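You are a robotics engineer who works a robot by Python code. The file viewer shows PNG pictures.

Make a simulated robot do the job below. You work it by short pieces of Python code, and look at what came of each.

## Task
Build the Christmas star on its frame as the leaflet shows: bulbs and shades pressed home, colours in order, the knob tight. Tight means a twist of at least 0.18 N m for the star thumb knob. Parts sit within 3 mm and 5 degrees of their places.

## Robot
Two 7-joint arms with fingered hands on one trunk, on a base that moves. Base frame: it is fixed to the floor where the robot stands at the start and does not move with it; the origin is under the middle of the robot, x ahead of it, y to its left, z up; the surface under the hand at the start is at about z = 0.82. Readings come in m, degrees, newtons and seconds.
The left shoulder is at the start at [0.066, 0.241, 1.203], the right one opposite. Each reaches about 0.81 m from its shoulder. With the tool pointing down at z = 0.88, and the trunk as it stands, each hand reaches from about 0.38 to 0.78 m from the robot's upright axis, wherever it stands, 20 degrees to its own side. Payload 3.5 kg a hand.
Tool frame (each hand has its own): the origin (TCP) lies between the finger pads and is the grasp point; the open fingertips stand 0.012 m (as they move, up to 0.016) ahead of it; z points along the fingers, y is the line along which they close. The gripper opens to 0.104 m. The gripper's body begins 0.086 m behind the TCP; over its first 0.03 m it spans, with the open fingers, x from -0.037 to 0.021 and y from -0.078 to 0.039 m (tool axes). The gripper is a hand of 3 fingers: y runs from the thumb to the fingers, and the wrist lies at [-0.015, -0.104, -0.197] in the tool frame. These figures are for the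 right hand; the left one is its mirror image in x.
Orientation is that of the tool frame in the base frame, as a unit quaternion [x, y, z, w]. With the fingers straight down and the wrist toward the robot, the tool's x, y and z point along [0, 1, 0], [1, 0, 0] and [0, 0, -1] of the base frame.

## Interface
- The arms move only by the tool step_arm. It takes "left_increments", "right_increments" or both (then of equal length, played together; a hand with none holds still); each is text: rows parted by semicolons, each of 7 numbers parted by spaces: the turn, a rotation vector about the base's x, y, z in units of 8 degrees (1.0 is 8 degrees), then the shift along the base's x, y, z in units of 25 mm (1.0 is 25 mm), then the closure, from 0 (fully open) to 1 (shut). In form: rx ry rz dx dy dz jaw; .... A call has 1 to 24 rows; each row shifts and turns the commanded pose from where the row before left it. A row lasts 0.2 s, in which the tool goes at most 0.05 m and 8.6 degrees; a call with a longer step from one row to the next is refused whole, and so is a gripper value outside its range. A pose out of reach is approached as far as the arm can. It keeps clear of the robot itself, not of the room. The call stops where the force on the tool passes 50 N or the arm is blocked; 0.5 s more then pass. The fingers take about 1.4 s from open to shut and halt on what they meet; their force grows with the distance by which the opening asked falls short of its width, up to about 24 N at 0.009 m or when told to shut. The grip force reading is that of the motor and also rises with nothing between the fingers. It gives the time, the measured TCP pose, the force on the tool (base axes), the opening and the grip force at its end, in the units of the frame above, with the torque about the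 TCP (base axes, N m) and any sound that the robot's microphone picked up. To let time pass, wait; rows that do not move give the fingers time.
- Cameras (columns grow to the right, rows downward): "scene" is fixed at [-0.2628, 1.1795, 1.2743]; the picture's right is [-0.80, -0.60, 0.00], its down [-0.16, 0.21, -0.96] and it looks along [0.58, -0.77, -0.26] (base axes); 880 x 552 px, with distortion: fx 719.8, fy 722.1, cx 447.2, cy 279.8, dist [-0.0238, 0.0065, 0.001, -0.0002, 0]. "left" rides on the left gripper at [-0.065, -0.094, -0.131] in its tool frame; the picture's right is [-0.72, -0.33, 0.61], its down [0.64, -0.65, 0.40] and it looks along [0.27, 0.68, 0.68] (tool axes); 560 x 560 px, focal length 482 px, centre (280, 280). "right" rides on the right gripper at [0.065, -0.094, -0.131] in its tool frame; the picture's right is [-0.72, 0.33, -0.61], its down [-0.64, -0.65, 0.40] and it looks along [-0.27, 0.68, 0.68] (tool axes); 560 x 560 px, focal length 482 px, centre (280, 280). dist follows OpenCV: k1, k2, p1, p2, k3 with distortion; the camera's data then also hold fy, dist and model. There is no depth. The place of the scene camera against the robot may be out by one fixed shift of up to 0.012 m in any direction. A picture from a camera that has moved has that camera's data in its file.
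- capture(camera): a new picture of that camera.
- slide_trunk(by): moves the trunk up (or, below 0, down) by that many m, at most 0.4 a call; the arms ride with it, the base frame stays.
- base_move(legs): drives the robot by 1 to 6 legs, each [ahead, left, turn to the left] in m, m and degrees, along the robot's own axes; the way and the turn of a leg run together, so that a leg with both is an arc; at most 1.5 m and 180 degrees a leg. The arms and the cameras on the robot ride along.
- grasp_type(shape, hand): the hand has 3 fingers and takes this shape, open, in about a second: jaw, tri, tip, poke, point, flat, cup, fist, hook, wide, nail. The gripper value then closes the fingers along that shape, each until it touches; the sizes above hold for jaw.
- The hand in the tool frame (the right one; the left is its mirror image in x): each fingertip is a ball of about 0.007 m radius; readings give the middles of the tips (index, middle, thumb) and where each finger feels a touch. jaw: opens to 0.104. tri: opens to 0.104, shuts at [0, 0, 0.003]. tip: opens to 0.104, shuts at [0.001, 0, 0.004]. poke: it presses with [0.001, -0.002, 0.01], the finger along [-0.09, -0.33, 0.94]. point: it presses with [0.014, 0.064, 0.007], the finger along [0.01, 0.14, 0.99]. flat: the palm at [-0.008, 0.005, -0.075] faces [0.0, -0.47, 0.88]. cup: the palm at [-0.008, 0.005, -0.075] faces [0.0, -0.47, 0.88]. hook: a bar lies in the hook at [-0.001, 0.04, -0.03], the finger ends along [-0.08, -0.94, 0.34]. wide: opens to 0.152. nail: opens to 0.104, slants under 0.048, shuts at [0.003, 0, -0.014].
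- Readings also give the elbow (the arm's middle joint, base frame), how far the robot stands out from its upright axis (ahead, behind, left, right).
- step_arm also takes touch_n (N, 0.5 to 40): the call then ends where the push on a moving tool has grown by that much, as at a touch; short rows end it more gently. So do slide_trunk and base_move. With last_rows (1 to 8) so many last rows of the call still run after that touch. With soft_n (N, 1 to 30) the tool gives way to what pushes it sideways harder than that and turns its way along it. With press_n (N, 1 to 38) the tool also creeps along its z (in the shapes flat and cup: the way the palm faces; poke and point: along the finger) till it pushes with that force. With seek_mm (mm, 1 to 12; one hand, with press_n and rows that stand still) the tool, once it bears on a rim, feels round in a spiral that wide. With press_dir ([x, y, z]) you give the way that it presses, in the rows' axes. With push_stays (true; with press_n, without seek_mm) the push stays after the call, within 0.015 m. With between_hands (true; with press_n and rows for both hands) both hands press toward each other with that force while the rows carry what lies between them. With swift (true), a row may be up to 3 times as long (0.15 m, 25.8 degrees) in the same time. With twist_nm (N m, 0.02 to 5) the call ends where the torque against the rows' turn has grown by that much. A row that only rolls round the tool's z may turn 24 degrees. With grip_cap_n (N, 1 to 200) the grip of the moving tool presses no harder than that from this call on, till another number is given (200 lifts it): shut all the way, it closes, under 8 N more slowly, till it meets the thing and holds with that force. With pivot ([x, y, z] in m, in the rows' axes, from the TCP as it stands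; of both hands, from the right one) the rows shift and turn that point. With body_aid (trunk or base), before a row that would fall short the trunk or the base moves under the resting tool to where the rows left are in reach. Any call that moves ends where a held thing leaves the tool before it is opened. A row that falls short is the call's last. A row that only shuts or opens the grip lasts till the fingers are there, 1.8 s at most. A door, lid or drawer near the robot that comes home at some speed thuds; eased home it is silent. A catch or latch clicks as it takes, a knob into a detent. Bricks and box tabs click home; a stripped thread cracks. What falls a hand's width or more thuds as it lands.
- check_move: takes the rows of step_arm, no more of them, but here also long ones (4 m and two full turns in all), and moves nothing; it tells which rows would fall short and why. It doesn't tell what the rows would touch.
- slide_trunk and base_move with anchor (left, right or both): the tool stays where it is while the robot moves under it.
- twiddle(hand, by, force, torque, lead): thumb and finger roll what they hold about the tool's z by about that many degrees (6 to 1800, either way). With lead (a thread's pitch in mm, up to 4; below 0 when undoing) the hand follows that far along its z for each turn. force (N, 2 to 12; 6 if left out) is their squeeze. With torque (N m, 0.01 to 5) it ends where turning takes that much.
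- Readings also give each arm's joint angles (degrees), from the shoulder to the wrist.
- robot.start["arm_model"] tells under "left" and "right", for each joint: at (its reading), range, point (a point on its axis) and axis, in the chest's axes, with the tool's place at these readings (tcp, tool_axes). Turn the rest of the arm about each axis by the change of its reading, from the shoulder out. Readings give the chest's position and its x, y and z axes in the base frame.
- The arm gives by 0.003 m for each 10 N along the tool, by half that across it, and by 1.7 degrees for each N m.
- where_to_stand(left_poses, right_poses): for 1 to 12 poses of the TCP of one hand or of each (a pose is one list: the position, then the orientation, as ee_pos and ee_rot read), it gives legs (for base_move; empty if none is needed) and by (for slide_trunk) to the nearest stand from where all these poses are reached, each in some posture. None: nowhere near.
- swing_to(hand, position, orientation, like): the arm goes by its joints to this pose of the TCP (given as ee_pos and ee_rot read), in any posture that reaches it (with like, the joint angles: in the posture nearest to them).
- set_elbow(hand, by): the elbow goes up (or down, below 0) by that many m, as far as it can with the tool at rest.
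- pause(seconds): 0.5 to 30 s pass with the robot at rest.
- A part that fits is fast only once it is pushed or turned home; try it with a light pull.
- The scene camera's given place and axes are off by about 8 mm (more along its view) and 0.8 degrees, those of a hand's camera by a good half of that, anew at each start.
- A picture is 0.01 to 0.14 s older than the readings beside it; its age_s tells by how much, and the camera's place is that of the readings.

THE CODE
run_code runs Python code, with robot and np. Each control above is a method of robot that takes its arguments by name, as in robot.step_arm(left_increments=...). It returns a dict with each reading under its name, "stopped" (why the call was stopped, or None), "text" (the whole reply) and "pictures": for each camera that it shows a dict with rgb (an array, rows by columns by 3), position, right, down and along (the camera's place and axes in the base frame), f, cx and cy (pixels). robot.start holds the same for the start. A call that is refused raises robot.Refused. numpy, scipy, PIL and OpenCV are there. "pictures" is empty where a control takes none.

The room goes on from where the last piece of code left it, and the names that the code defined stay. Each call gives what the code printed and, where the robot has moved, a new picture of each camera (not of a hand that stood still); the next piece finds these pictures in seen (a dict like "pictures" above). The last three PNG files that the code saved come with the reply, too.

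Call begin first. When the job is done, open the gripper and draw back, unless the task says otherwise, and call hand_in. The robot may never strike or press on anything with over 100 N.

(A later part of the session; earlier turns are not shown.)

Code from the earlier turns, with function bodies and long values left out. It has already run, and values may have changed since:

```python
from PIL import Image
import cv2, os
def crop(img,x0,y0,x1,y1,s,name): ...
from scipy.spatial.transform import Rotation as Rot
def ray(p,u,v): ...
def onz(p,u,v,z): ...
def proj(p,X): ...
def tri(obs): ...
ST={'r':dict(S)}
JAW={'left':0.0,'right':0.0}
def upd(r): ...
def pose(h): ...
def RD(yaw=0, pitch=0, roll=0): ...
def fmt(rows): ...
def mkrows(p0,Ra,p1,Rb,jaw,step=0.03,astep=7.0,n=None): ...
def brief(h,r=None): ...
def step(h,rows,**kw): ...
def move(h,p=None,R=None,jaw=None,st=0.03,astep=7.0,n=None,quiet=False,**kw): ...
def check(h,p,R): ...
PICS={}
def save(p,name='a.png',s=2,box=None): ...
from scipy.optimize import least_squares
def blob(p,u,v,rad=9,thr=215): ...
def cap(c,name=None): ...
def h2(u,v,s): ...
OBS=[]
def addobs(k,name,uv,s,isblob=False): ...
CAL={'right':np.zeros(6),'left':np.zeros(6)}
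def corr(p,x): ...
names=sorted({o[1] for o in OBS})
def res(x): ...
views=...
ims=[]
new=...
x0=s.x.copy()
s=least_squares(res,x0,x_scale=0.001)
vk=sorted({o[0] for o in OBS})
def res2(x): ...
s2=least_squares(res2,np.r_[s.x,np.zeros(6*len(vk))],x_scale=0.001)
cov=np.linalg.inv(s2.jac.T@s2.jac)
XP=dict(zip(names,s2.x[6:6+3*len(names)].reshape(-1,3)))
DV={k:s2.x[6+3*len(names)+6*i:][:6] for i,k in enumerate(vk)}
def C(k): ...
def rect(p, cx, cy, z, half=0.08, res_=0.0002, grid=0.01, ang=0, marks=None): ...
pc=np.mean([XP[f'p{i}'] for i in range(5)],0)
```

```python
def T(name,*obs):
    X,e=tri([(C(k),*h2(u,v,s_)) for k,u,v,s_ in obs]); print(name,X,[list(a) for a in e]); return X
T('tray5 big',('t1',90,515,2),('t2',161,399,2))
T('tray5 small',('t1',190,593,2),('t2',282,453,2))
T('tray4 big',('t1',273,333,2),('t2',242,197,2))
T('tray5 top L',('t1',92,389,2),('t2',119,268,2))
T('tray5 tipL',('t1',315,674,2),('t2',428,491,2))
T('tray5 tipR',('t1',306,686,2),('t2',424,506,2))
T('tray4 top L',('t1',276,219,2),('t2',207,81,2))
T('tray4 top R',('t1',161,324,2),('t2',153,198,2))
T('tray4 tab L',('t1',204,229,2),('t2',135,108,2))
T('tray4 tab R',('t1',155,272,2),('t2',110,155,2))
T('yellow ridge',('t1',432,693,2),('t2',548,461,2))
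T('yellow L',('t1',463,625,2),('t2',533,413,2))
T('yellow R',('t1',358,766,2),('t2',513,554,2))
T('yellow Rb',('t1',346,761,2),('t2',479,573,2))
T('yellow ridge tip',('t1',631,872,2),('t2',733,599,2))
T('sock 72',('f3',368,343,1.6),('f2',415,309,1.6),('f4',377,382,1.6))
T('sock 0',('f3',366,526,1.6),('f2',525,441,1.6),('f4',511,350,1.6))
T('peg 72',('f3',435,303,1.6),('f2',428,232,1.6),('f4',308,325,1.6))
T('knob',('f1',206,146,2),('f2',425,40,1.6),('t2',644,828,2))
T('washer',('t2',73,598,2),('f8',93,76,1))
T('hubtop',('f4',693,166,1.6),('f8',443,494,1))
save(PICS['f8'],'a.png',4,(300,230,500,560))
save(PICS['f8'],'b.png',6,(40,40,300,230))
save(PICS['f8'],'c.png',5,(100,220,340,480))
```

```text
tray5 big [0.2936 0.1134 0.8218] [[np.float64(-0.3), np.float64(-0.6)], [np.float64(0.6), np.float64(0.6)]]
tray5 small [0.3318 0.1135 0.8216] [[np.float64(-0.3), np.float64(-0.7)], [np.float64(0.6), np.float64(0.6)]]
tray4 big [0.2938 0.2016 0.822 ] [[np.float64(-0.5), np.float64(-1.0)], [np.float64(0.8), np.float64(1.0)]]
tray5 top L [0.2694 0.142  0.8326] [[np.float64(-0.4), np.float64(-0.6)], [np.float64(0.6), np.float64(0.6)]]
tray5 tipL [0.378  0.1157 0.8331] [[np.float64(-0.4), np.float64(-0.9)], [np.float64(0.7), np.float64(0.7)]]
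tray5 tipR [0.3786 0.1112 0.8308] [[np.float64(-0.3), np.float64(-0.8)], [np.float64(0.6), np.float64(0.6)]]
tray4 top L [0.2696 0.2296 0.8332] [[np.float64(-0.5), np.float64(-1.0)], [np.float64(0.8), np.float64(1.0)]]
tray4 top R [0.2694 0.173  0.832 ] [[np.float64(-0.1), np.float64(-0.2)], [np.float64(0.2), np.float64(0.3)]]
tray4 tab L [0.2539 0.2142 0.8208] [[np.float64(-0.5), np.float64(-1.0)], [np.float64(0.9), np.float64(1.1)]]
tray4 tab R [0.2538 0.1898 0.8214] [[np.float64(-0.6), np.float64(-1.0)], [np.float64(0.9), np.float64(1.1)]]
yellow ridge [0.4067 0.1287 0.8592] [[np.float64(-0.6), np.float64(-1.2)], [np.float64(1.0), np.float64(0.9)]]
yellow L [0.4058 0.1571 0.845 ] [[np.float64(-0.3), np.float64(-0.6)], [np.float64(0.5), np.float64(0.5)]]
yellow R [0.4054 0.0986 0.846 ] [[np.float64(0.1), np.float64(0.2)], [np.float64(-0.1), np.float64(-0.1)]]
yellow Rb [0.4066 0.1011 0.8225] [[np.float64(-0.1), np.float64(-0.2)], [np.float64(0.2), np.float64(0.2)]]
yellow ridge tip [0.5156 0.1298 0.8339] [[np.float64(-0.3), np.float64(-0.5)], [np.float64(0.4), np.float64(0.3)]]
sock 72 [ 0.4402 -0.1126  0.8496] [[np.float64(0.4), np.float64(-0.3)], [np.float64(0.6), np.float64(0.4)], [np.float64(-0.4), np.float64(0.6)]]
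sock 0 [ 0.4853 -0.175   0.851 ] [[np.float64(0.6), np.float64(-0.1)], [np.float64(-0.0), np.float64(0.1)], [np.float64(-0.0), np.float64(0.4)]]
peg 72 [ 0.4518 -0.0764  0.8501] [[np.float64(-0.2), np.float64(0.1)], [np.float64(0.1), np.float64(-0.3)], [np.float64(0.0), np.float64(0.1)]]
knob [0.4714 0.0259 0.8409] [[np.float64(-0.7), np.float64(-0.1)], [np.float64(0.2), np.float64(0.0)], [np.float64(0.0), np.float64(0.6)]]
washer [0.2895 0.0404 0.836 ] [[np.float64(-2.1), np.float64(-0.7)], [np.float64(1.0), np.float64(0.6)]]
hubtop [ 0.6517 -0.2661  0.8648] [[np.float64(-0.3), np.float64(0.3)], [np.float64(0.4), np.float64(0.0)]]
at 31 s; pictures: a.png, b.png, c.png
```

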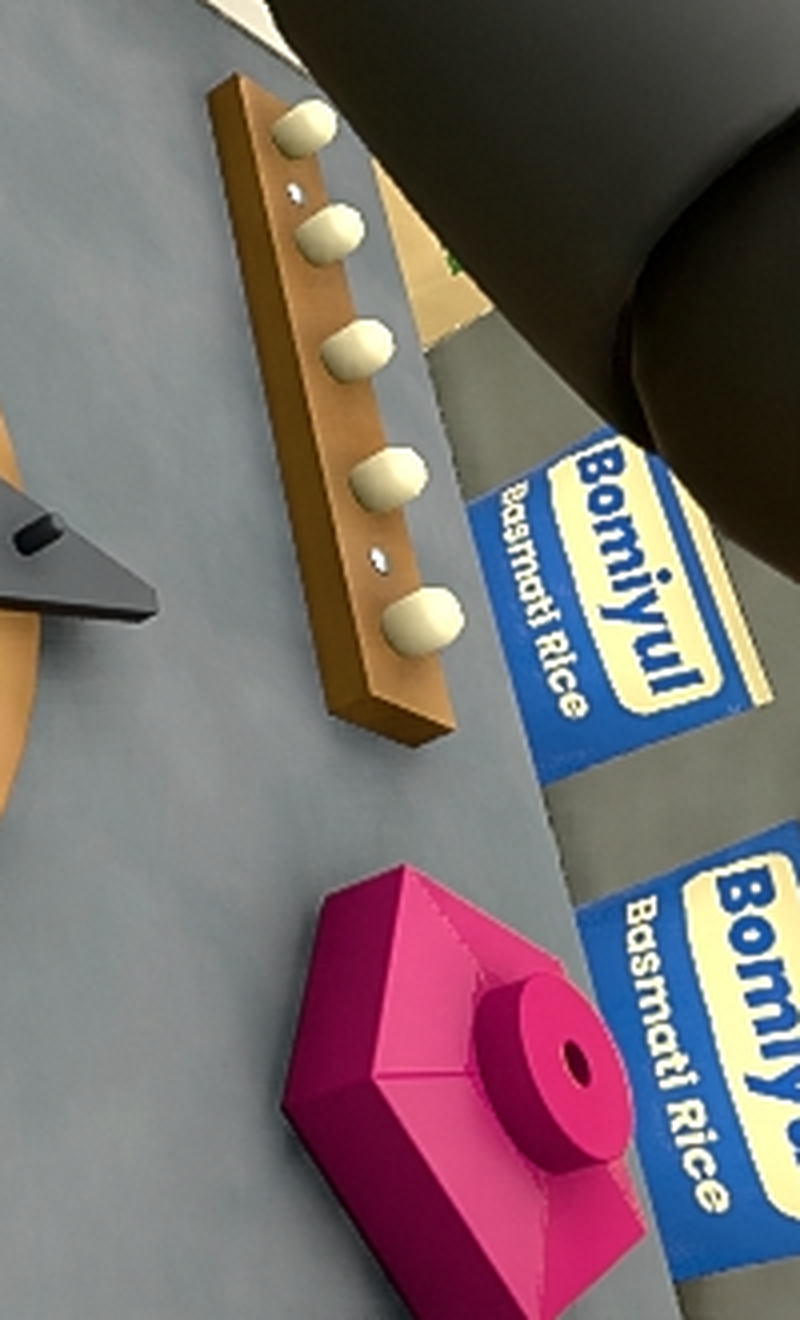

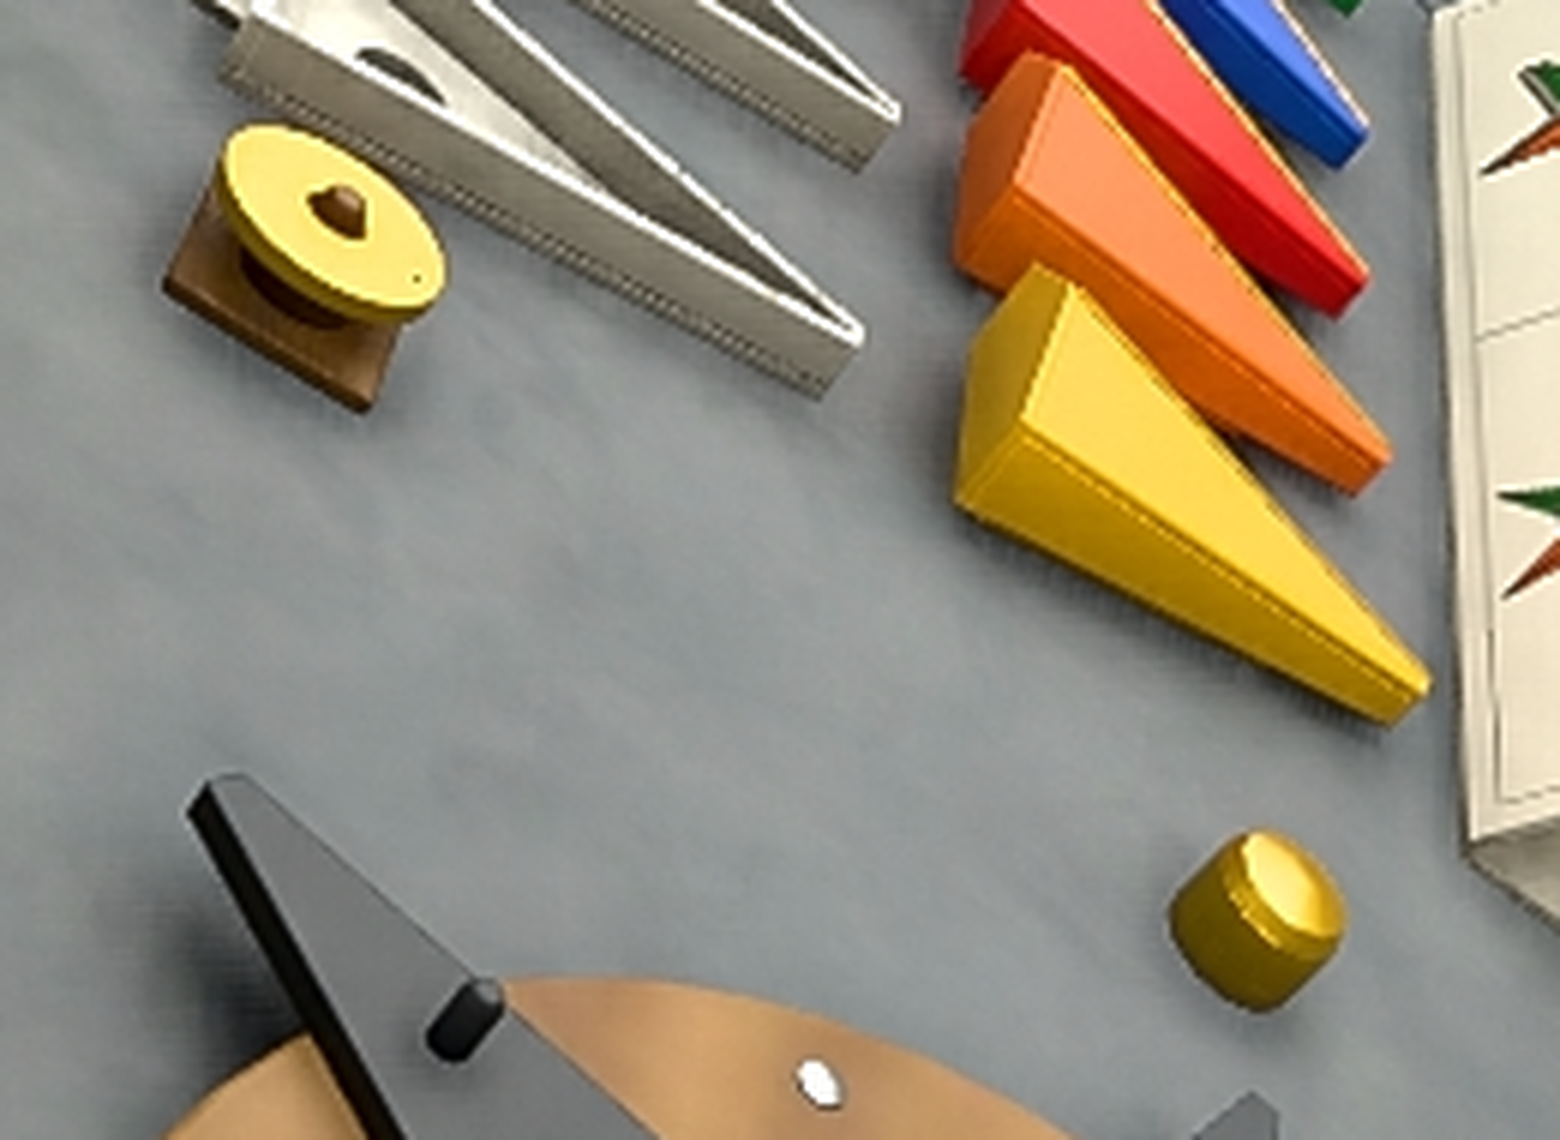

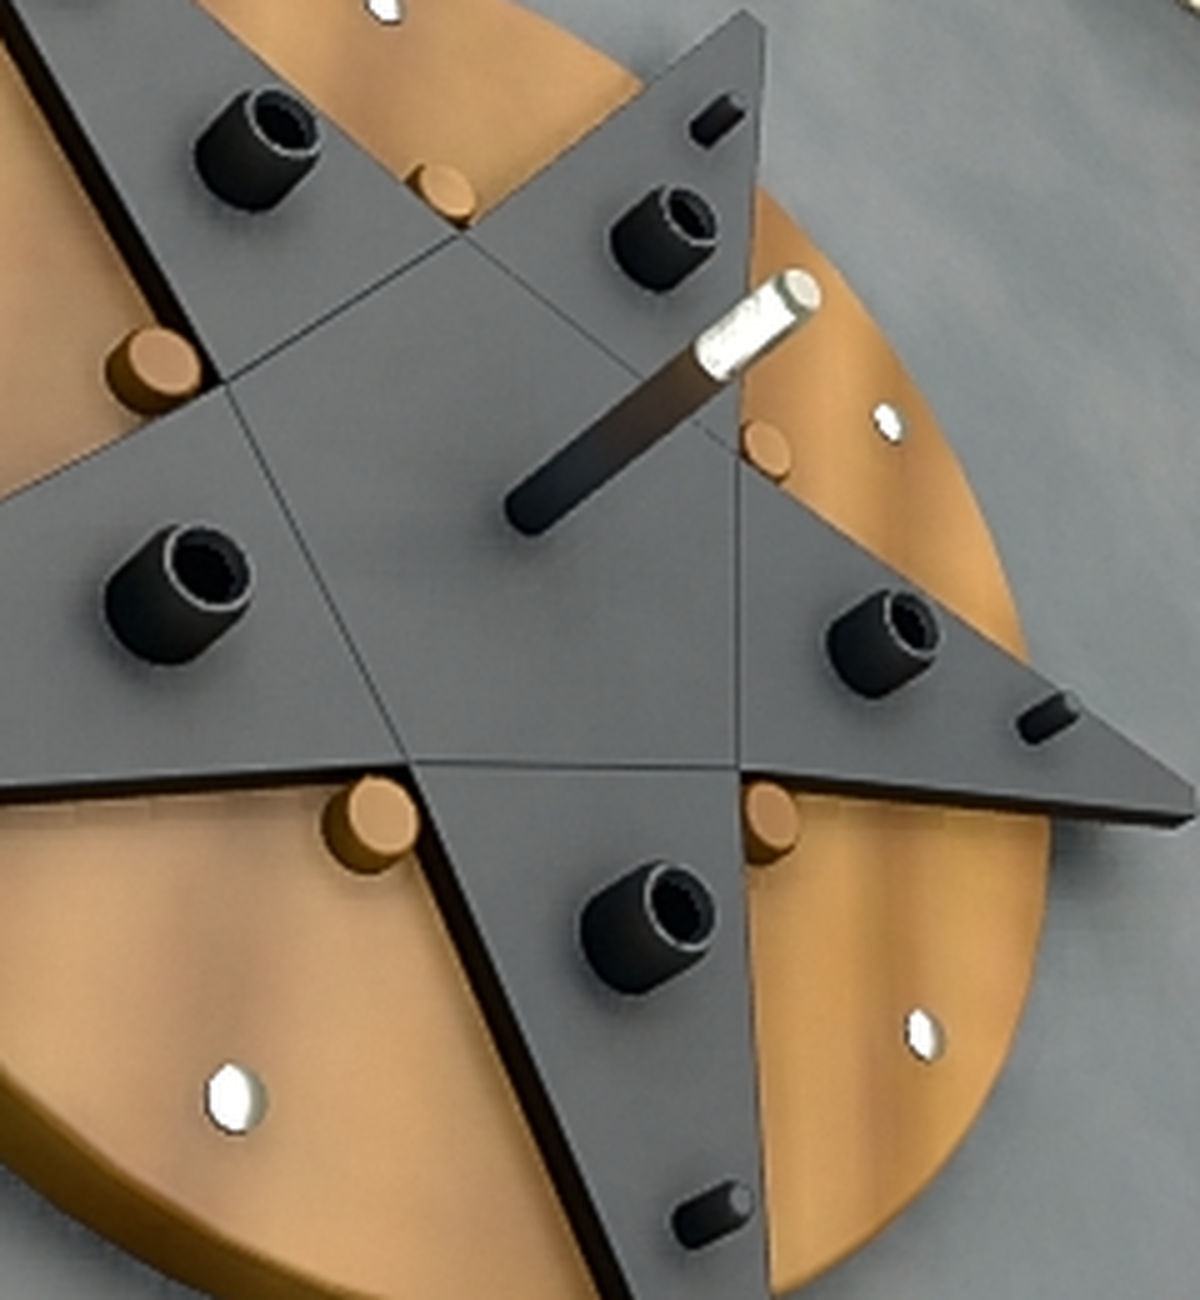

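```python
FC=np.array([0.4201,-0.1752,0.8408])
def T(name,*obs):
    X,e=tri([(C(k),*h2(u,v,s_)) for k,u,v,s_ in obs]); print(name,X,np.array(e).ravel()); return X
def u2(a): return np.array([np.cos(np.radians(a)),np.sin(np.radians(a)),0])
def P7(p,R): return [float(x) for x in list(p)+list(R.as_quat())]
def wts(h,L):
    r=robot.where_to_stand(**{h+'_poses':[P7(*x) for x in L]})
    return {k:v for k,v in r.items() if k in('legs','by')} or r['text']
for h in ('right','left'):
    for yaw in (90,-90):
        for y in (0.113,0.289,0.465):
            print(h,'pick',yaw,y,wts(h,[([0.31,y,0.83],RD(yaw)),([0.31,y,0.93],RD(yaw))]))
    for a in (0,72,144,-144,-72):
        for o in (90,-90):
            p=FC+0.08*u2(a)
            print(h,'place',a,'pickyaw',o,'yaw',(a+o+180)%360-180,wts(h,[(p+[0,0,.01],RD(a+o)),(p+[0,0,.1],RD(a+o))]))
```

```text
right pick 90 0.113 {'legs': [], 'by': 0.0}
right pick 90 0.289 {'legs': [[0.0, 0.075, 0.0]], 'by': 0.0}
right pick 90 0.465 {'legs': [[0.075, 0.225, 0.0]], 'by': 0.0}
right pick -90 0.113 {'legs': [[0.075, 0.075, 0.0]], 'by': 0.0}
right pick -90 0.289 {'legs': [[0.0, 0.225, 0.0]], 'by': -0.1}
right pick -90 0.465 {'legs': [[0.0, 0.45, 0.0]], 'by': 0.0}
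right place 0 pickyaw 90 yaw 90 {'legs': [], 'by': -0.1}
right place 0 pickyaw -90 yaw -90 {'legs': [], 'by': -0.1}
right place 72 pickyaw 90 yaw 162 {'legs': [[0.075, 0.0, 0.0]], 'by': 0.0}
right place 72 pickyaw -90 yaw -18 {'legs': [], 'by': 0.0}
right place 144 pickyaw 90 yaw -126 {'legs': [], 'by': 0.0}
right place 144 pickyaw -90 yaw 54 {'legs': [], 'by': 0.0}
right place -144 pickyaw 90 yaw -54 {'legs': [], 'by': 0.0}
right place -144 pickyaw -90 yaw 126 {'legs': [], 'by': 0.0}
right place -72 pickyaw 90 yaw 18 {'legs': [], 'by': 0.0}
right place -72 pickyaw -90 yaw -162 {'legs': [], 'by': -0.1}
left pick 90 0.113 {'legs': [], 'by': 0.0}
left pick 90 0.289 {'legs': [], 'by': 0.1}
left pick 90 0.465 {'legs': [], 'by': 0.0}
left pick -90 0.113 {'legs': [], 'by': 0.0}
left pick -90 0.289 {'legs': [], 'by': 0.0}
left pick -90 0.465 {'legs': [], 'by': 0.0}
left place 0 pickyaw 90 yaw 90 {'legs': [[0.0, -0.075, 0.0], [0.0, 0.0, -30.0]], 'by': -0.1}
left place 0 pickyaw -90 yaw -90 {'legs': [[0.075, -0.075, 0.0]], 'by': 0.0}
left place 72 pickyaw 90 yaw 162 {'legs': [[0.075, -0.075, 0.0], [0.0, 0.0, -15.0]], 'by': 0.0}
left place 72 pickyaw -90 yaw -18 {'legs': [], 'by': 0.0}
left place 144 pickyaw 90 yaw -126 {'legs': [], 'by': -0.1}
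left place 144 pickyaw -90 yaw 54 {'legs': [[0.0, -0.075, 0.0]], 'by': 0.0}
left place -144 pickyaw 90 yaw -54 {'legs': [], 'by': 0.0}
left place -144 pickyaw -90 yaw 126 {'legs': [[0.0, -0.225, 0.0]], 'by': -0.1}
left place -72 pickyaw 90 yaw 18 {'legs': [[0.0, -0.15, 0.0]], 'by': -0.1}
left place -72 pickyaw -90 yaw -162 {'legs': [[0.075, -0.075, 0.0], [0.0, 0.0, -30.0]], 'by': 0.0}
at 31 s; pictures: scene
```

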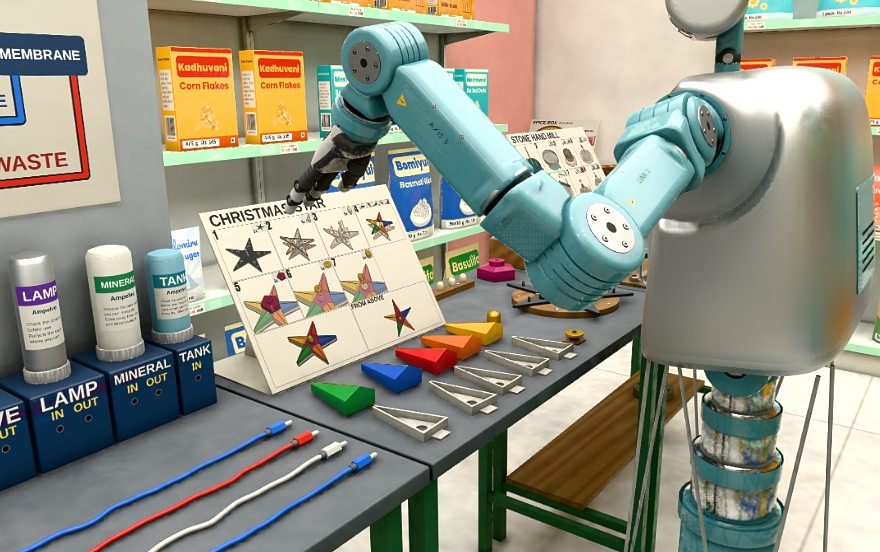

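```python
move('right',[0.38,-0.1,0.99],RD(90))
move('right',[0.38,0.0,0.90],RD(90))
upd(robot.grasp_type(shape='jaw',hand='right')); JAW['right']=0
def grip(h,j,**kw):
    r=step(h,[[0,0,0,0,0,0,j]],**kw); return r
JT={}
for j in (0.2,0.3,0.4,0.5,0.6,0.7,0.8,0.9,1.0):
    r=grip('right',j); JT[j]=(r['right_finger_gap'],r['right_fingertips']); print(j,JT[j],r['right_grasp_force'],r['right_ee_pos'])
print(r['text'])
```

```text
right t 32.5 pos [ 0.3801 -0.099   0.9887] yaw 90.1 z [-0.002 -0.004 -1.   ] F [1.1, -0.2, -0.2] M [-0.04, 0.04, 0.02] gap 0.0001 gf 0.2 stopped None
right t 33.9 pos [ 0.3803 -0.0021  0.9002] yaw 90.0 z [-0.002 -0.002 -1.   ] F [0.4, -0.6, 0.2] M [0.03, -0.02, 0.02] gap 0.0001 gf 0.0 stopped None
0.2 (0.0864, [[0.0057, 0.0484, 0.0058], [-0.0114, 0.0492, 0.0047], [0.0, -0.0473, 0.0028]]) 0.1 [0.3804, -0.0025, 0.9004]
0.3 (0.0711, [[0.0061, 0.0435, 0.0041], [-0.0112, 0.0424, 0.0042], [0.0006, -0.0445, 0.0034]]) 0.1 [0.3804, -0.0025, 0.9004]
0.4 (0.0612, [[0.0054, 0.0378, 0.0038], [-0.0111, 0.0377, 0.0035], [0.0, -0.0386, 0.0032]]) 0.0 [0.3804, -0.0025, 0.9004]
0.5 (0.0521, [[0.006, 0.033, 0.0043], [-0.0107, 0.0329, 0.0035], [0.0005, -0.0336, 0.0029]]) 0.1 [0.3804, -0.0025, 0.9004]
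0.6 (0.0412, [[0.006, 0.0265, 0.0038], [-0.0106, 0.0271, 0.0038], [-0.0002, -0.0272, 0.0036]]) 0.2 [0.3804, -0.0025, 0.9004]
0.7 (0.0309, [[0.0065, 0.0216, 0.0041], [-0.0117, 0.0231, 0.0047], [0.0003, -0.0217, 0.0033]]) 0.1 [0.3804, -0.0025, 0.9004]
0.8 (0.0205, [[0.0056, 0.0187, 0.0039], [-0.0109, 0.0169, 0.0042], [-0.0004, -0.0178, 0.0034]]) 0.1 [0.3804, -0.0025, 0.9004]
0.9 (0.009, [[0.0061, 0.0113, 0.0039], [-0.0103, 0.0117, 0.0037], [-0.0001, -0.0123, 0.0027]]) 0.1 [0.3804, -0.0025, 0.9004]
1.0 (0.0001, [[0.007, 0.0045, 0.0039], [-0.0111, 0.0028, 0.0037], [0.0004, -0.0038, 0.0023]]) 23.4 [0.3804, -0.0024, 0.9005]
t: 44.4
left_ee_pos: [0.3395, 0.5598, 1.0993]
left_ee_rot: [0.766, 0.643, -0.002, 0.002]
left_wrist_force: [0.4, -0.7, -0.3]
left_mean force: [0.19, 0.01, -0.12]
left_moment: [0.0, 0.02, -0.02]
left_finger_gap: 0.0
left_grasp_force: 0.1
left_shape: flat
left_fingertips: [[-0.012, 0.098, -0.0257], [0.0112, 0.105, -0.0189], [-0.04, 0.0566, -0.047]]
left_joint angles: [-12.5, 66.5, 64.6, 103.2, 85.1, -99.4, -15.1]
left_elbow: [0.0443, 0.5268, 1.1096]
right_ee_pos: [0.3804, -0.0024, 0.9005]
right_ee_rot: [0.0, 1.0, -0.001, -0.001]
right_wrist_force: [0.3, 0.4, 0.7]
right_mean force: [0.04, -0.05, -0.34]
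right_moment: [-0.01, 0.01, -0.04]
right_finger_gap: 0.0001
right_grasp_force: 23.4
right_shape: jaw
right_fingertips: [[0.007, 0.0045, 0.0039], [-0.0111, 0.0028, 0.0037], [0.0004, -0.0038, 0.0023]]
right_joint angles: [85.5, 31.7, -97.0, 112.3, 82.4, -45.3, -11.0]
right_elbow: [0.3299, -0.3752, 1.1439]
right joints allow a turn about the tool's z of: [160.0, -170.0]
trunk travel left (down, up): [-0.3, 0.454]
robot x, y, heading: [-0.0024, -0.0006, -0.2]
stands out: [0.457, 0.24, 0.638, 0.436]
chest position: [0.0457, -0.0007, 1.2062]
chest axes: [[0.9918, 0.0, -0.1275], [0.0, 1.0, 0.0], [0.1275, 0.0, 0.9918]]
at 44 s; pictures: scene, right
```

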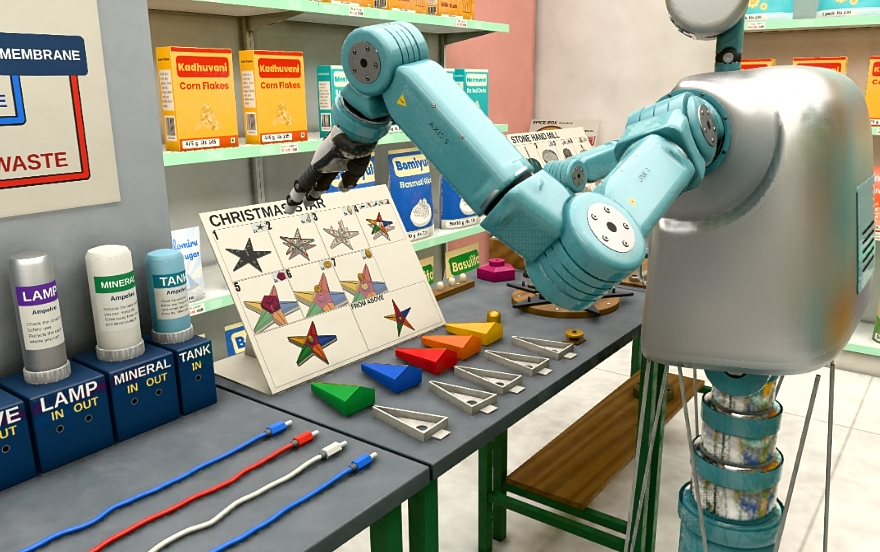

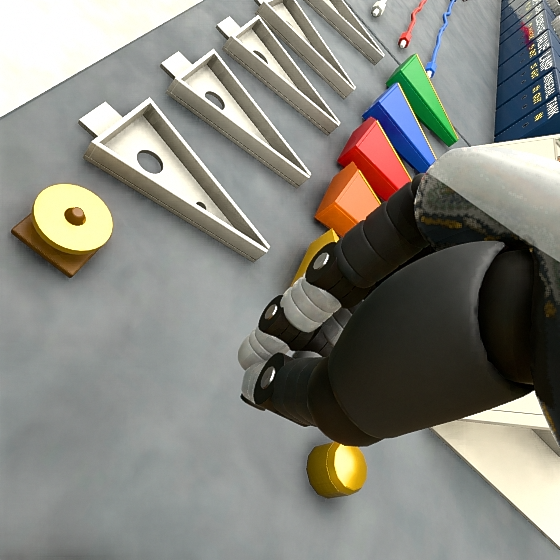

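```python
grip('right',0.6)
def rel(h,d,n=1,rv=(0,0,0),jaw=None,**kw):
    jaw=JAW[h] if jaw is None else jaw
    return step(h,[list(np.array(rv)/8/n)+list(np.array(d)/0.025/n)+[jaw]]*n,**kw)
for i in range(4):
    for sg in (1,-1):
        r=rel('right',[0,0.005*sg,0]); a=np.array(r['right_ee_pos']); 
        r=upd(robot.pause(seconds=0.5)); p=cap('right')
        print(sg,a,r['right_ee_pos'],r['right_ee_rot'],p['position'])
move('right',[0.38,0.0,0.845],RD(90))
r=rel('right',[0,0,-0.025],n=12,touch_n=2); brief('right'); print(r['text'])
r=upd(robot.pause(seconds=0.5)); print(r['right_ee_pos'],r['right_mean force'],r['right_fingertips'])
```

```text
1 [0.381  0.0029 0.9003] [0.3808, 0.0028, 0.9003] [0.0, 1.0, -0.001, -0.002] [ 0.3163 -0.0909  1.0316]
-1 [ 0.3815 -0.0036  0.9007] [0.3814, -0.0034, 0.9006] [0.0, 1.0, -0.001, -0.001] [ 0.3158 -0.0967  1.0314]
1 [0.3809 0.0024 0.9004] [0.3808, 0.0022, 0.9004] [0.0, 1.0, -0.001, -0.002] [ 0.3172 -0.0913  1.0309]
-1 [ 0.3811 -0.0024  0.901 ] [0.3811, -0.0022, 0.9009] [0.0, 1.0, -0.001, -0.001] [ 0.316  -0.0967  1.0325]
1 [0.3783 0.0033 0.9002] [0.3782, 0.0031, 0.9002] [0.0, 1.0, -0.001, -0.001] [ 0.3157 -0.0906  1.0311]
-1 [ 0.3773 -0.0016  0.8999] [0.3775, -0.0015, 0.8998] [0.0, 1.0, -0.001, -0.002] [ 0.3143 -0.0955  1.031 ]
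1 [0.3793 0.0043 0.8992] [0.3789, 0.0042, 0.8993] [-0.001, 1.0, -0.001, -0.001] [ 0.3134 -0.0907  1.0314]
-1 [ 0.3793 -0.0012  0.9007] [0.3794, -0.0012, 0.9004] [0.0, 1.0, -0.001, -0.002] [ 0.3156 -0.0944  1.0319]
right t 54.6 pos [0.3777 0.0014 0.845 ] yaw 90.1 z [ 0.004  0.004 -1.   ] F [0.0, -0.4, 0.3] M [-0.02, 0.0, -0.02] gap 0.0402 gf 0.1 stopped None
right t 56.7 pos [0.3799 0.0007 0.8327] yaw 90.1 z [ 0.004  0.004 -1.   ] F [0.1, 0.4, -0.1] M [-0.02, -0.06, -0.02] gap 0.0404 gf 0.0 stopped stopped in row 8 (right hand): the force on the tool changed by as much as was asked; the commanded pose now lies on the row's line, as far along as the tool got
t: 56.7
left_ee_pos: [0.3394, 0.5597, 1.0993]
left_ee_rot: [0.766, 0.643, -0.002, 0.002]
left_wrist_force: [-0.3, 0.1, -0.2]
left_moment: [-0.03, 0.01, 0.03]
left_finger_gap: 0.0
left_grasp_force: 0.1
left_shape: flat
left_fingertips: [[-0.012, 0.098, -0.0257], [0.0112, 0.105, -0.0189], [-0.04, 0.0566, -0.047]]
left_joint angles: [-12.5, 66.4, 64.5, 103.2, 85.1, -99.3, -15.1]
left_elbow: [0.0459, 0.5276, 1.1089]
right_ee_pos: [0.3799, 0.0007, 0.8327]
right_ee_rot: [-0.001, 1.0, 0.002, 0.002]
right_wrist_force: [0.1, 0.4, -0.1]
right_moment: [-0.02, -0.06, -0.02]
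right_finger_gap: 0.0404
right_grasp_force: 0.0
right_shape: jaw
right_fingertips: [[0.0059, 0.0281, 0.0037], [-0.0111, 0.0277, 0.0043], [0.0003, -0.0294, 0.0026]]
right_touch: [-, -, [0.004, -0.0334, 0.0118]]
right_joint angles: [78.1, 29.4, -100.8, 105.9, 76.1, -39.2, -14.0]
right_elbow: [0.3234, -0.3636, 1.1079]
right joints allow a turn about the tool's z of: [110.0, -170.0]
trunk travel left (down, up): [-0.3, 0.454]
robot x, y, heading: [-0.0024, -0.0006, -0.2]
stands out: [0.456, 0.24, 0.638, 0.426]
chest position: [0.0456, -0.0007, 1.2066]
chest axes: [[0.9919, 0.0, -0.1272], [0.0, 1.0, 0.0], [0.1272, 0.0, 0.9919]]
stopped in row 8 (right hand): the force on the tool changed by as much as was asked; the commanded pose now lies on the row's line, as far along as the tool got
[0.3799, 0.0006, 0.8327] [0.53, 0.16, 0.5] [[0.0059, 0.0281, 0.0037], [-0.0111, 0.0277, 0.0043], [0.0003, -0.0294, 0.0026]]
at 57 s; pictures: scene, right
```

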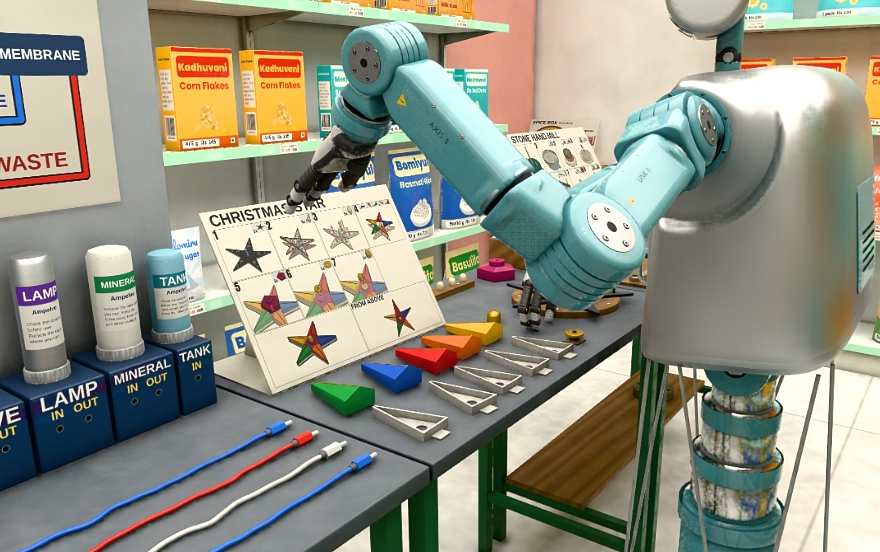

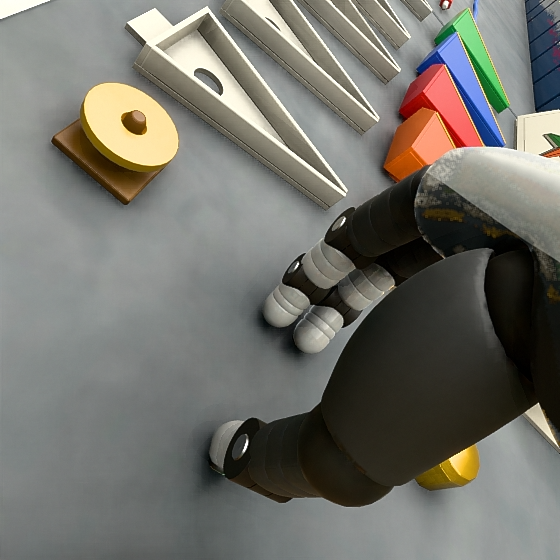

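```python
rel('right',[0,0,0.05],n=3)
print(check('right',[0.3044,0.1135,0.87],RD(90)))
move('right',[0.3044,0.1135,0.88],RD(90),jaw=0.4)
print(check('right',[0.3044,0.1135,0.834],RD(90)))
move('right',[0.3044,0.1135,0.86],RD(90))
upd(robot.pause(seconds=0.5))
p=cap('right','g1'); save(p,'a.png',2); brief('right'); print(ST['r']['right_joint angles'])
```

```text
every row is in reach
right fingertips at the last pose, as now bent (base frame): [[0.299, 0.14, 0.866], [0.316, 0.14, 0.866], [0.305, 0.083, 0.867]]
right t 59.7 pos [0.3076 0.111  0.8792] yaw 90.0 z [-0.002 -0.006 -1.   ] F [1.1, 0.8, 0.5] M [0.01, 0.02, -0.03] gap 0.0611 gf 0.0 stopped None
every row is in reach
right fingertips at the last pose, as now bent (base frame): [[0.296, 0.152, 0.831], [0.313, 0.152, 0.831], [0.302, 0.075, 0.832]]
right t 60.2 pos [0.3037 0.1143 0.8623] yaw 90.0 z [-0.004  0.01  -1.   ] F [-0.4, -0.9, 0.2] M [0.04, -0.07, 0.0] gap 0.0611 gf 0.1 stopped None
right t 60.8 pos [0.3037 0.1143 0.8622] yaw 90.0 z [-0.004  0.008 -1.   ] F [0.1, -0.2, -1.2] M [-0.01, -0.01, -0.01] gap 0.0611 gf 0.0 stopped None
[77.0, 10.7, -99.3, 109.6, 57.3, -48.4, 15.5]
at 61 s; pictures: scene, right, a.png
```

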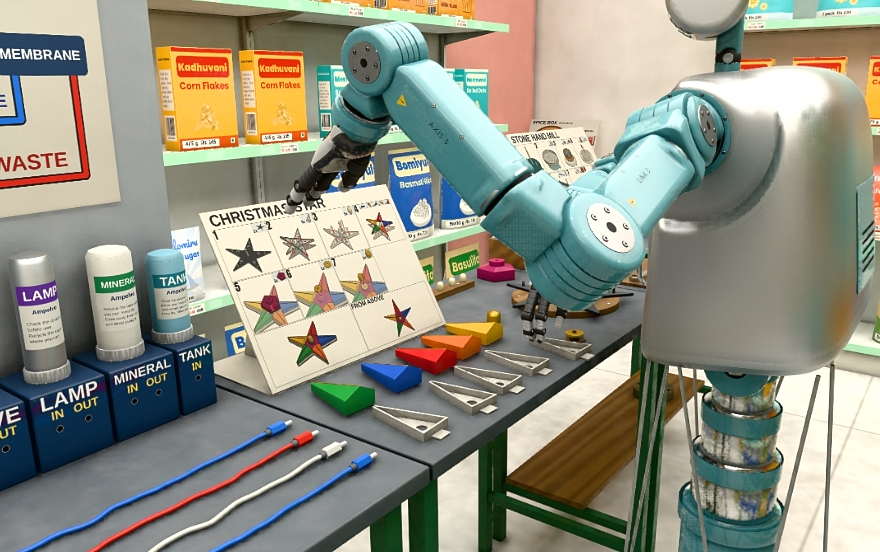

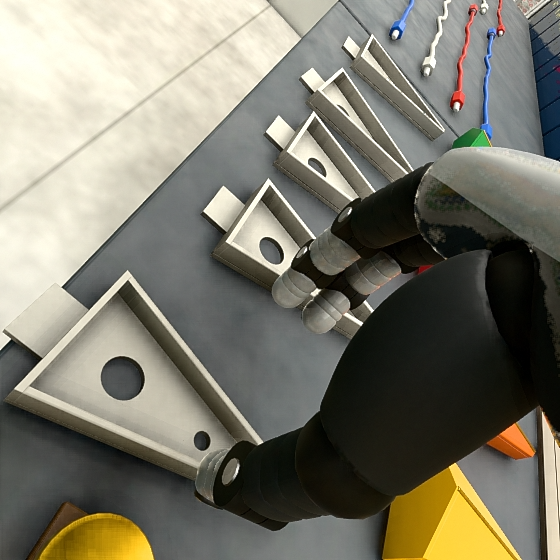

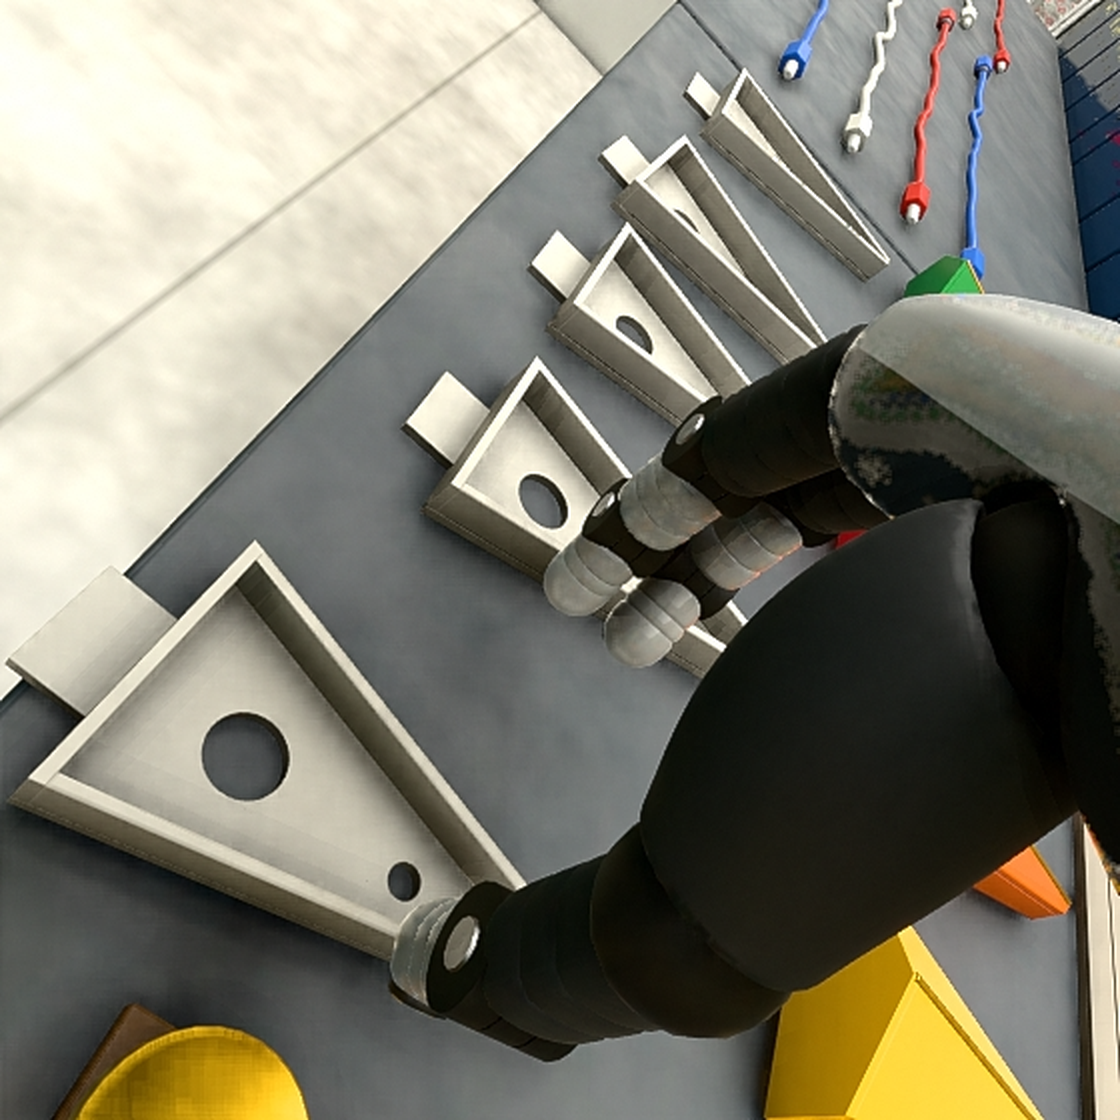

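```python
def dark_center(p,u,v,rad,thr=None):
    g=cv2.cvtColor(p['rgb'],cv2.COLOR_RGB2GRAY).astype(float); u0,v0=int(u),int(v)
    w=g[v0-rad:v0+rad+1,u0-rad:u0+rad+1]; lo,hi=np.percentile(w,15),np.percentile(w,85)
    m=np.clip(((lo+hi)/2-w)/(0.4*(hi-lo))+0.5,0,1); ys,xs=np.mgrid[-rad:rad+1,-rad:rad+1]; m*=(xs**2+ys**2<=rad**2)
    return u0+(m*xs).sum()/m.sum(),v0+(m*ys).sum()/m.sum()
p0=C('g1')
for i in range(6):
    d=[[0,0.005,0],[0.005,0,0],[0,0,0.01]][i%3]
    rel('right',d); rel('right',-np.array(d)); upd(robot.pause(seconds=0.5))
    p=cap('right'); uv=dark_center(p,122,378,30)
    print(ST['r']['right_ee_pos'],p['position'],np.round(uv,2),onz(p0,*uv,0.823),onz(C(p),*uv,0.823))
```

```text
[0.3016, 0.1156, 0.8599] [0.2384 0.0196 0.9915] [120.14 379.03] [0.2675 0.0963 0.823 ] [0.2677 0.0977 0.823 ]
[0.302, 0.1157, 0.8616] [0.237  0.0188 0.9918] [121.35 381.66] [0.2684 0.0957 0.823 ] [0.267  0.0965 0.823 ]
[0.3014, 0.1146, 0.8611] [0.2366 0.0183 0.9915] [123.21 381.03] [0.2688 0.0963 0.823 ] [0.267  0.0965 0.823 ]
[0.3016, 0.1149, 0.8629] [0.2376 0.019  0.9923] [122.64 379.91] [0.2684 0.0965 0.823 ] [0.268  0.0979 0.823 ]
[0.3007, 0.1145, 0.8623] [0.2374 0.019  0.9942] [120.24 382.34] [0.2682 0.0953 0.823 ] [0.2676 0.0973 0.823 ]
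[0.3029, 0.1142, 0.8617] [0.2371 0.0191 0.9918] [120.66 380.53] [0.268  0.0959 0.823 ] [0.2667 0.097  0.823 ]
at 71 s; pictures: scene
```

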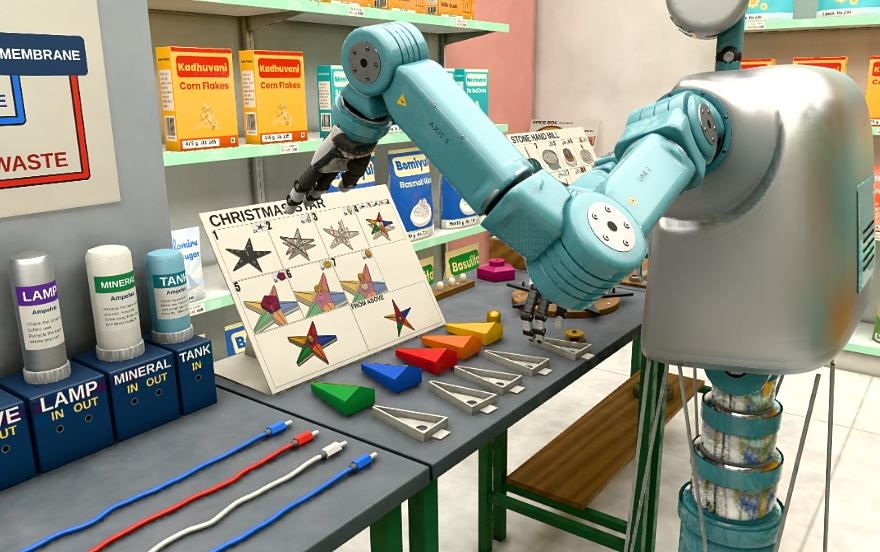

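```python
from scipy.ndimage import map_coordinates, gaussian_filter
def seg(a,b,n=None,m=0.08):
    a=np.array(a,float);b=np.array(b,float)
    if n is None: n=max(3,int(np.linalg.norm(b-a)/0.003))
    t=np.linspace(m,1-m,n)[:,None]; d=(b-a)/np.linalg.norm(b-a)
    return np.hstack([a+t*(b-a),np.tile(d,(n,1))])
def circ(c,r,n=24,a0=0,a1=360):
    t=np.radians(np.linspace(a0,a1,n,endpoint=(a1-a0)<360))
    return np.stack([c[0]+r*np.cos(t),c[1]+r*np.sin(t),c[2]+0*t,-np.sin(t),np.cos(t),0*t],1)
def xf(E,pos,R): return np.hstack([R.apply(E[:,:3])+pos,R.apply(E[:,3:])])
def find_edges(p,E,rad,mask=None,minG=4):
    uv=proj(p,E[:,:3]); t=proj(p,E[:,:3]+E[:,3:]*1e-4)-uv; t/=np.linalg.norm(t,axis=1)[:,None]+1e-12
    nrm=np.stack([-t[:,1],t[:,0]],1)
    if '_g' not in p: p['_g']=[gaussian_filter(p['rgb'][...,c].astype(float),0.7) for c in range(3)]
    ss=np.arange(-rad-1,rad+1.01,0.25)
    prof=0
    Q=uv[:,None,:]+ss[None,:,None]*nrm[:,None,:]
    prof=np.stack([sum(map_coordinates(g,[Q[...,1]+k*t[:,None,1],Q[...,0]+k*t[:,None,0]],order=1,mode='nearest') for k in(-1,0,1))/3 for g in p['_g']],-1)
    G=np.linalg.norm(prof[:,4:]-prof[:,:-4],axis=-1)/np.sqrt(3); sm=ss[2:-2]
    ismax=np.zeros_like(G,bool); ismax[:,1:-1]=(G[:,1:-1]>=G[:,2:])&(G[:,1:-1]>G[:,:-2])
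    sc_=np.where(ismax&(G>minG),np.sqrt(G)*np.exp(-0.5*(sm/(rad*0.7))**2),0); i=sc_.argmax(1); ok=sc_.max(1)>0
    H,W=p['rgb'].shape[:2]; ok&=(uv[:,0]>2)&(uv[:,0]<W-3)&(uv[:,1]>2)&(uv[:,1]<H-3)
    if mask is not None: ok&=mask[np.clip(uv[:,1],0,H-1).astype(int),np.clip(uv[:,0],0,W-1).astype(int)]==0
    return uv+sm[i][:,None]*nrm,nrm,ok
def efit(ps,model,x0,rads=(6,4,2.5,1.5),masks=None,prior=None,scale=None,verbose=True):
    # model(x,i)-> edges (N,6) in the base frame for picture i
    x=np.array(x0,float); x00=x.copy(); masks=masks or [None]*len(ps)
    for rad in rads:
        F=[find_edges(p,model(x,i),rad,m) for i,(p,m) in enumerate(zip(ps,masks))]
        def rs(x):
            e=[((proj(p,model(x,i)[:,:3])-q)*n).sum(1)[ok] for i,(p,(q,n,ok)) in enumerate(zip(ps,F))]
            if prior is not None: e.append((x-x00)/np.array(prior)*0.5)
            return np.concatenate(e)
        s_=least_squares(rs,x,loss='cauchy',f_scale=max(0.4,rad/4),x_scale=scale if scale is not None else 0.001); x=s_.x
    if verbose: print('fit n',len(s_.fun),'inl',int((abs(s_.fun)<0.7).sum()),'med',np.median(abs(s_.fun)).round(2))
    return x
def overlay(p,Es,name='a.png',s=3,box=None,cols=((255,0,0),(0,255,0),(0,200,255),(255,0,255))):
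    box=box or (0,0,p['rgb'].shape[1],p['rgb'].shape[0])
    im=cv2.resize(p['rgb'][box[1]:box[3],box[0]:box[2]],None,fx=s,fy=s,interpolation=cv2.INTER_CUBIC).copy()
    for E,c in zip(Es,cols):
        for u,v in proj(p,E[:,:3]):
            if abs(u)<1e4 and abs(v)<1e4: cv2.circle(im,(int(round((u-box[0]+.5)*s-.5)),int(round((v-box[1]+.5)*s-.5))),1,c,-1)
    if name: Image.fromarray(im).save(name)
    return im
TG=np.array([-0.0243,0.0284,0.0847,0.003,0.013,0.0024,0.0022,0.0081,0.0036,0.038])
def tray_edges(g=None):
    xb,wb,xt,wt,H,th,fl,rb,rs_,dx=TG if g is None else g
    sl=(wb-wt)/(xt-xb); k=np.sqrt(1+sl*sl); wi=wb-sl*th-th*k; xi=xb+th+wi/sl
    return np.vstack([seg([xb,wb,H],[xb,-wb,H],14),seg([xb,wb,H],[xt,wt,H],24),seg([xb,-wb,H],[xt,-wt,H],24),seg([xt,wt,H],[xt,-wt,H],3,0.2),
      seg([xb+th,wi,H],[xb+th,-wi,H],12),seg([xb+th,wi,H],[xi,0,H],20),seg([xb+th,-wi,H],[xi,0,H],20),circ([0,0,fl],rb,24),circ([dx,0,fl],rs_,12)])
Rz=lambda a: Rot.from_euler('z',a,degrees=True)
p=cap('right','g2'); pc_=C(p)
b=onz(pc_,*dark_center(p,121,380,30),0.8225); sm=onz(pc_,*dark_center(p,201,442,12),0.8225); print(b,sm,np.degrees(np.arctan2(*(sm-b)[1::-1])))
print('tray4',onz(pc_,*dark_center(p,270,252,16),0.8225))
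ZT=0.8205
def hand_mask(poly):
    m=np.zeros((560,560),np.uint8); cv2.fillPoly(m,[np.array(poly,np.int32)],1); return m
mflat=hand_mask([(295,120),(315,98),(380,130),(440,140),(560,140),(560,450),(450,345),(350,230)])
mjaw=hand_mask([(268,290),(310,230),(420,160),(450,140),(560,140),(560,440),(400,510),(280,535),(190,500),(195,445),(315,410),(330,350),(295,335)])
ps=[C('t1'),C('t2'),pc_]
def mdl(x,i):
    E=tray_edges(x[:10]); o=x[10+4*i:14+4*i]
    if i==2: return xf(E,[o[0],o[1],ZT],Rz(o[2]*1000))
    return np.vstack([xf(E,[o[0],o[1],ZT],Rz(o[2]*1000)),xf(E,[o[0],o[1]+0.088,ZT],Rz(o[2]*1000))])
x=efit(ps,mdl,np.r_[TG,0.2940,0.1130,0,0,0.2935,0.1138,0,0,b[0],b[1],np.degrees(np.arctan2(*(sm-b)[1::-1]))/1000,0],rads=(3,2,1.5,1.5),masks=[mflat,mflat,mjaw],prior=[0.002]*22)
print(x[:10]*1000,x[10:]); TG=x[:10].copy()
overlay(pc_,[mdl(x,2)],'a.png',3,(0,240,320,520)); overlay(ps[1],[mdl(x,1)],'b.png',4,(0,20,250,280))
```

```text
[0.2668 0.0973 0.8225] [0.3049 0.0957 0.8225] -2.356755224351903
tray4 [0.2927 0.201  0.8225]
fit n 732 inl 731 med 0.01
[-24.8127  28.6244  84.0051   3.0205  13.2008   2.4835   2.2112   8.0171   3.4512  38.0018] [ 0.2943  0.113  -0.      0.      0.2931  0.113   0.     -0.      0.2668  0.0974 -0.0026  0.    ]
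at 71 s; pictures: a.png, b.png
```

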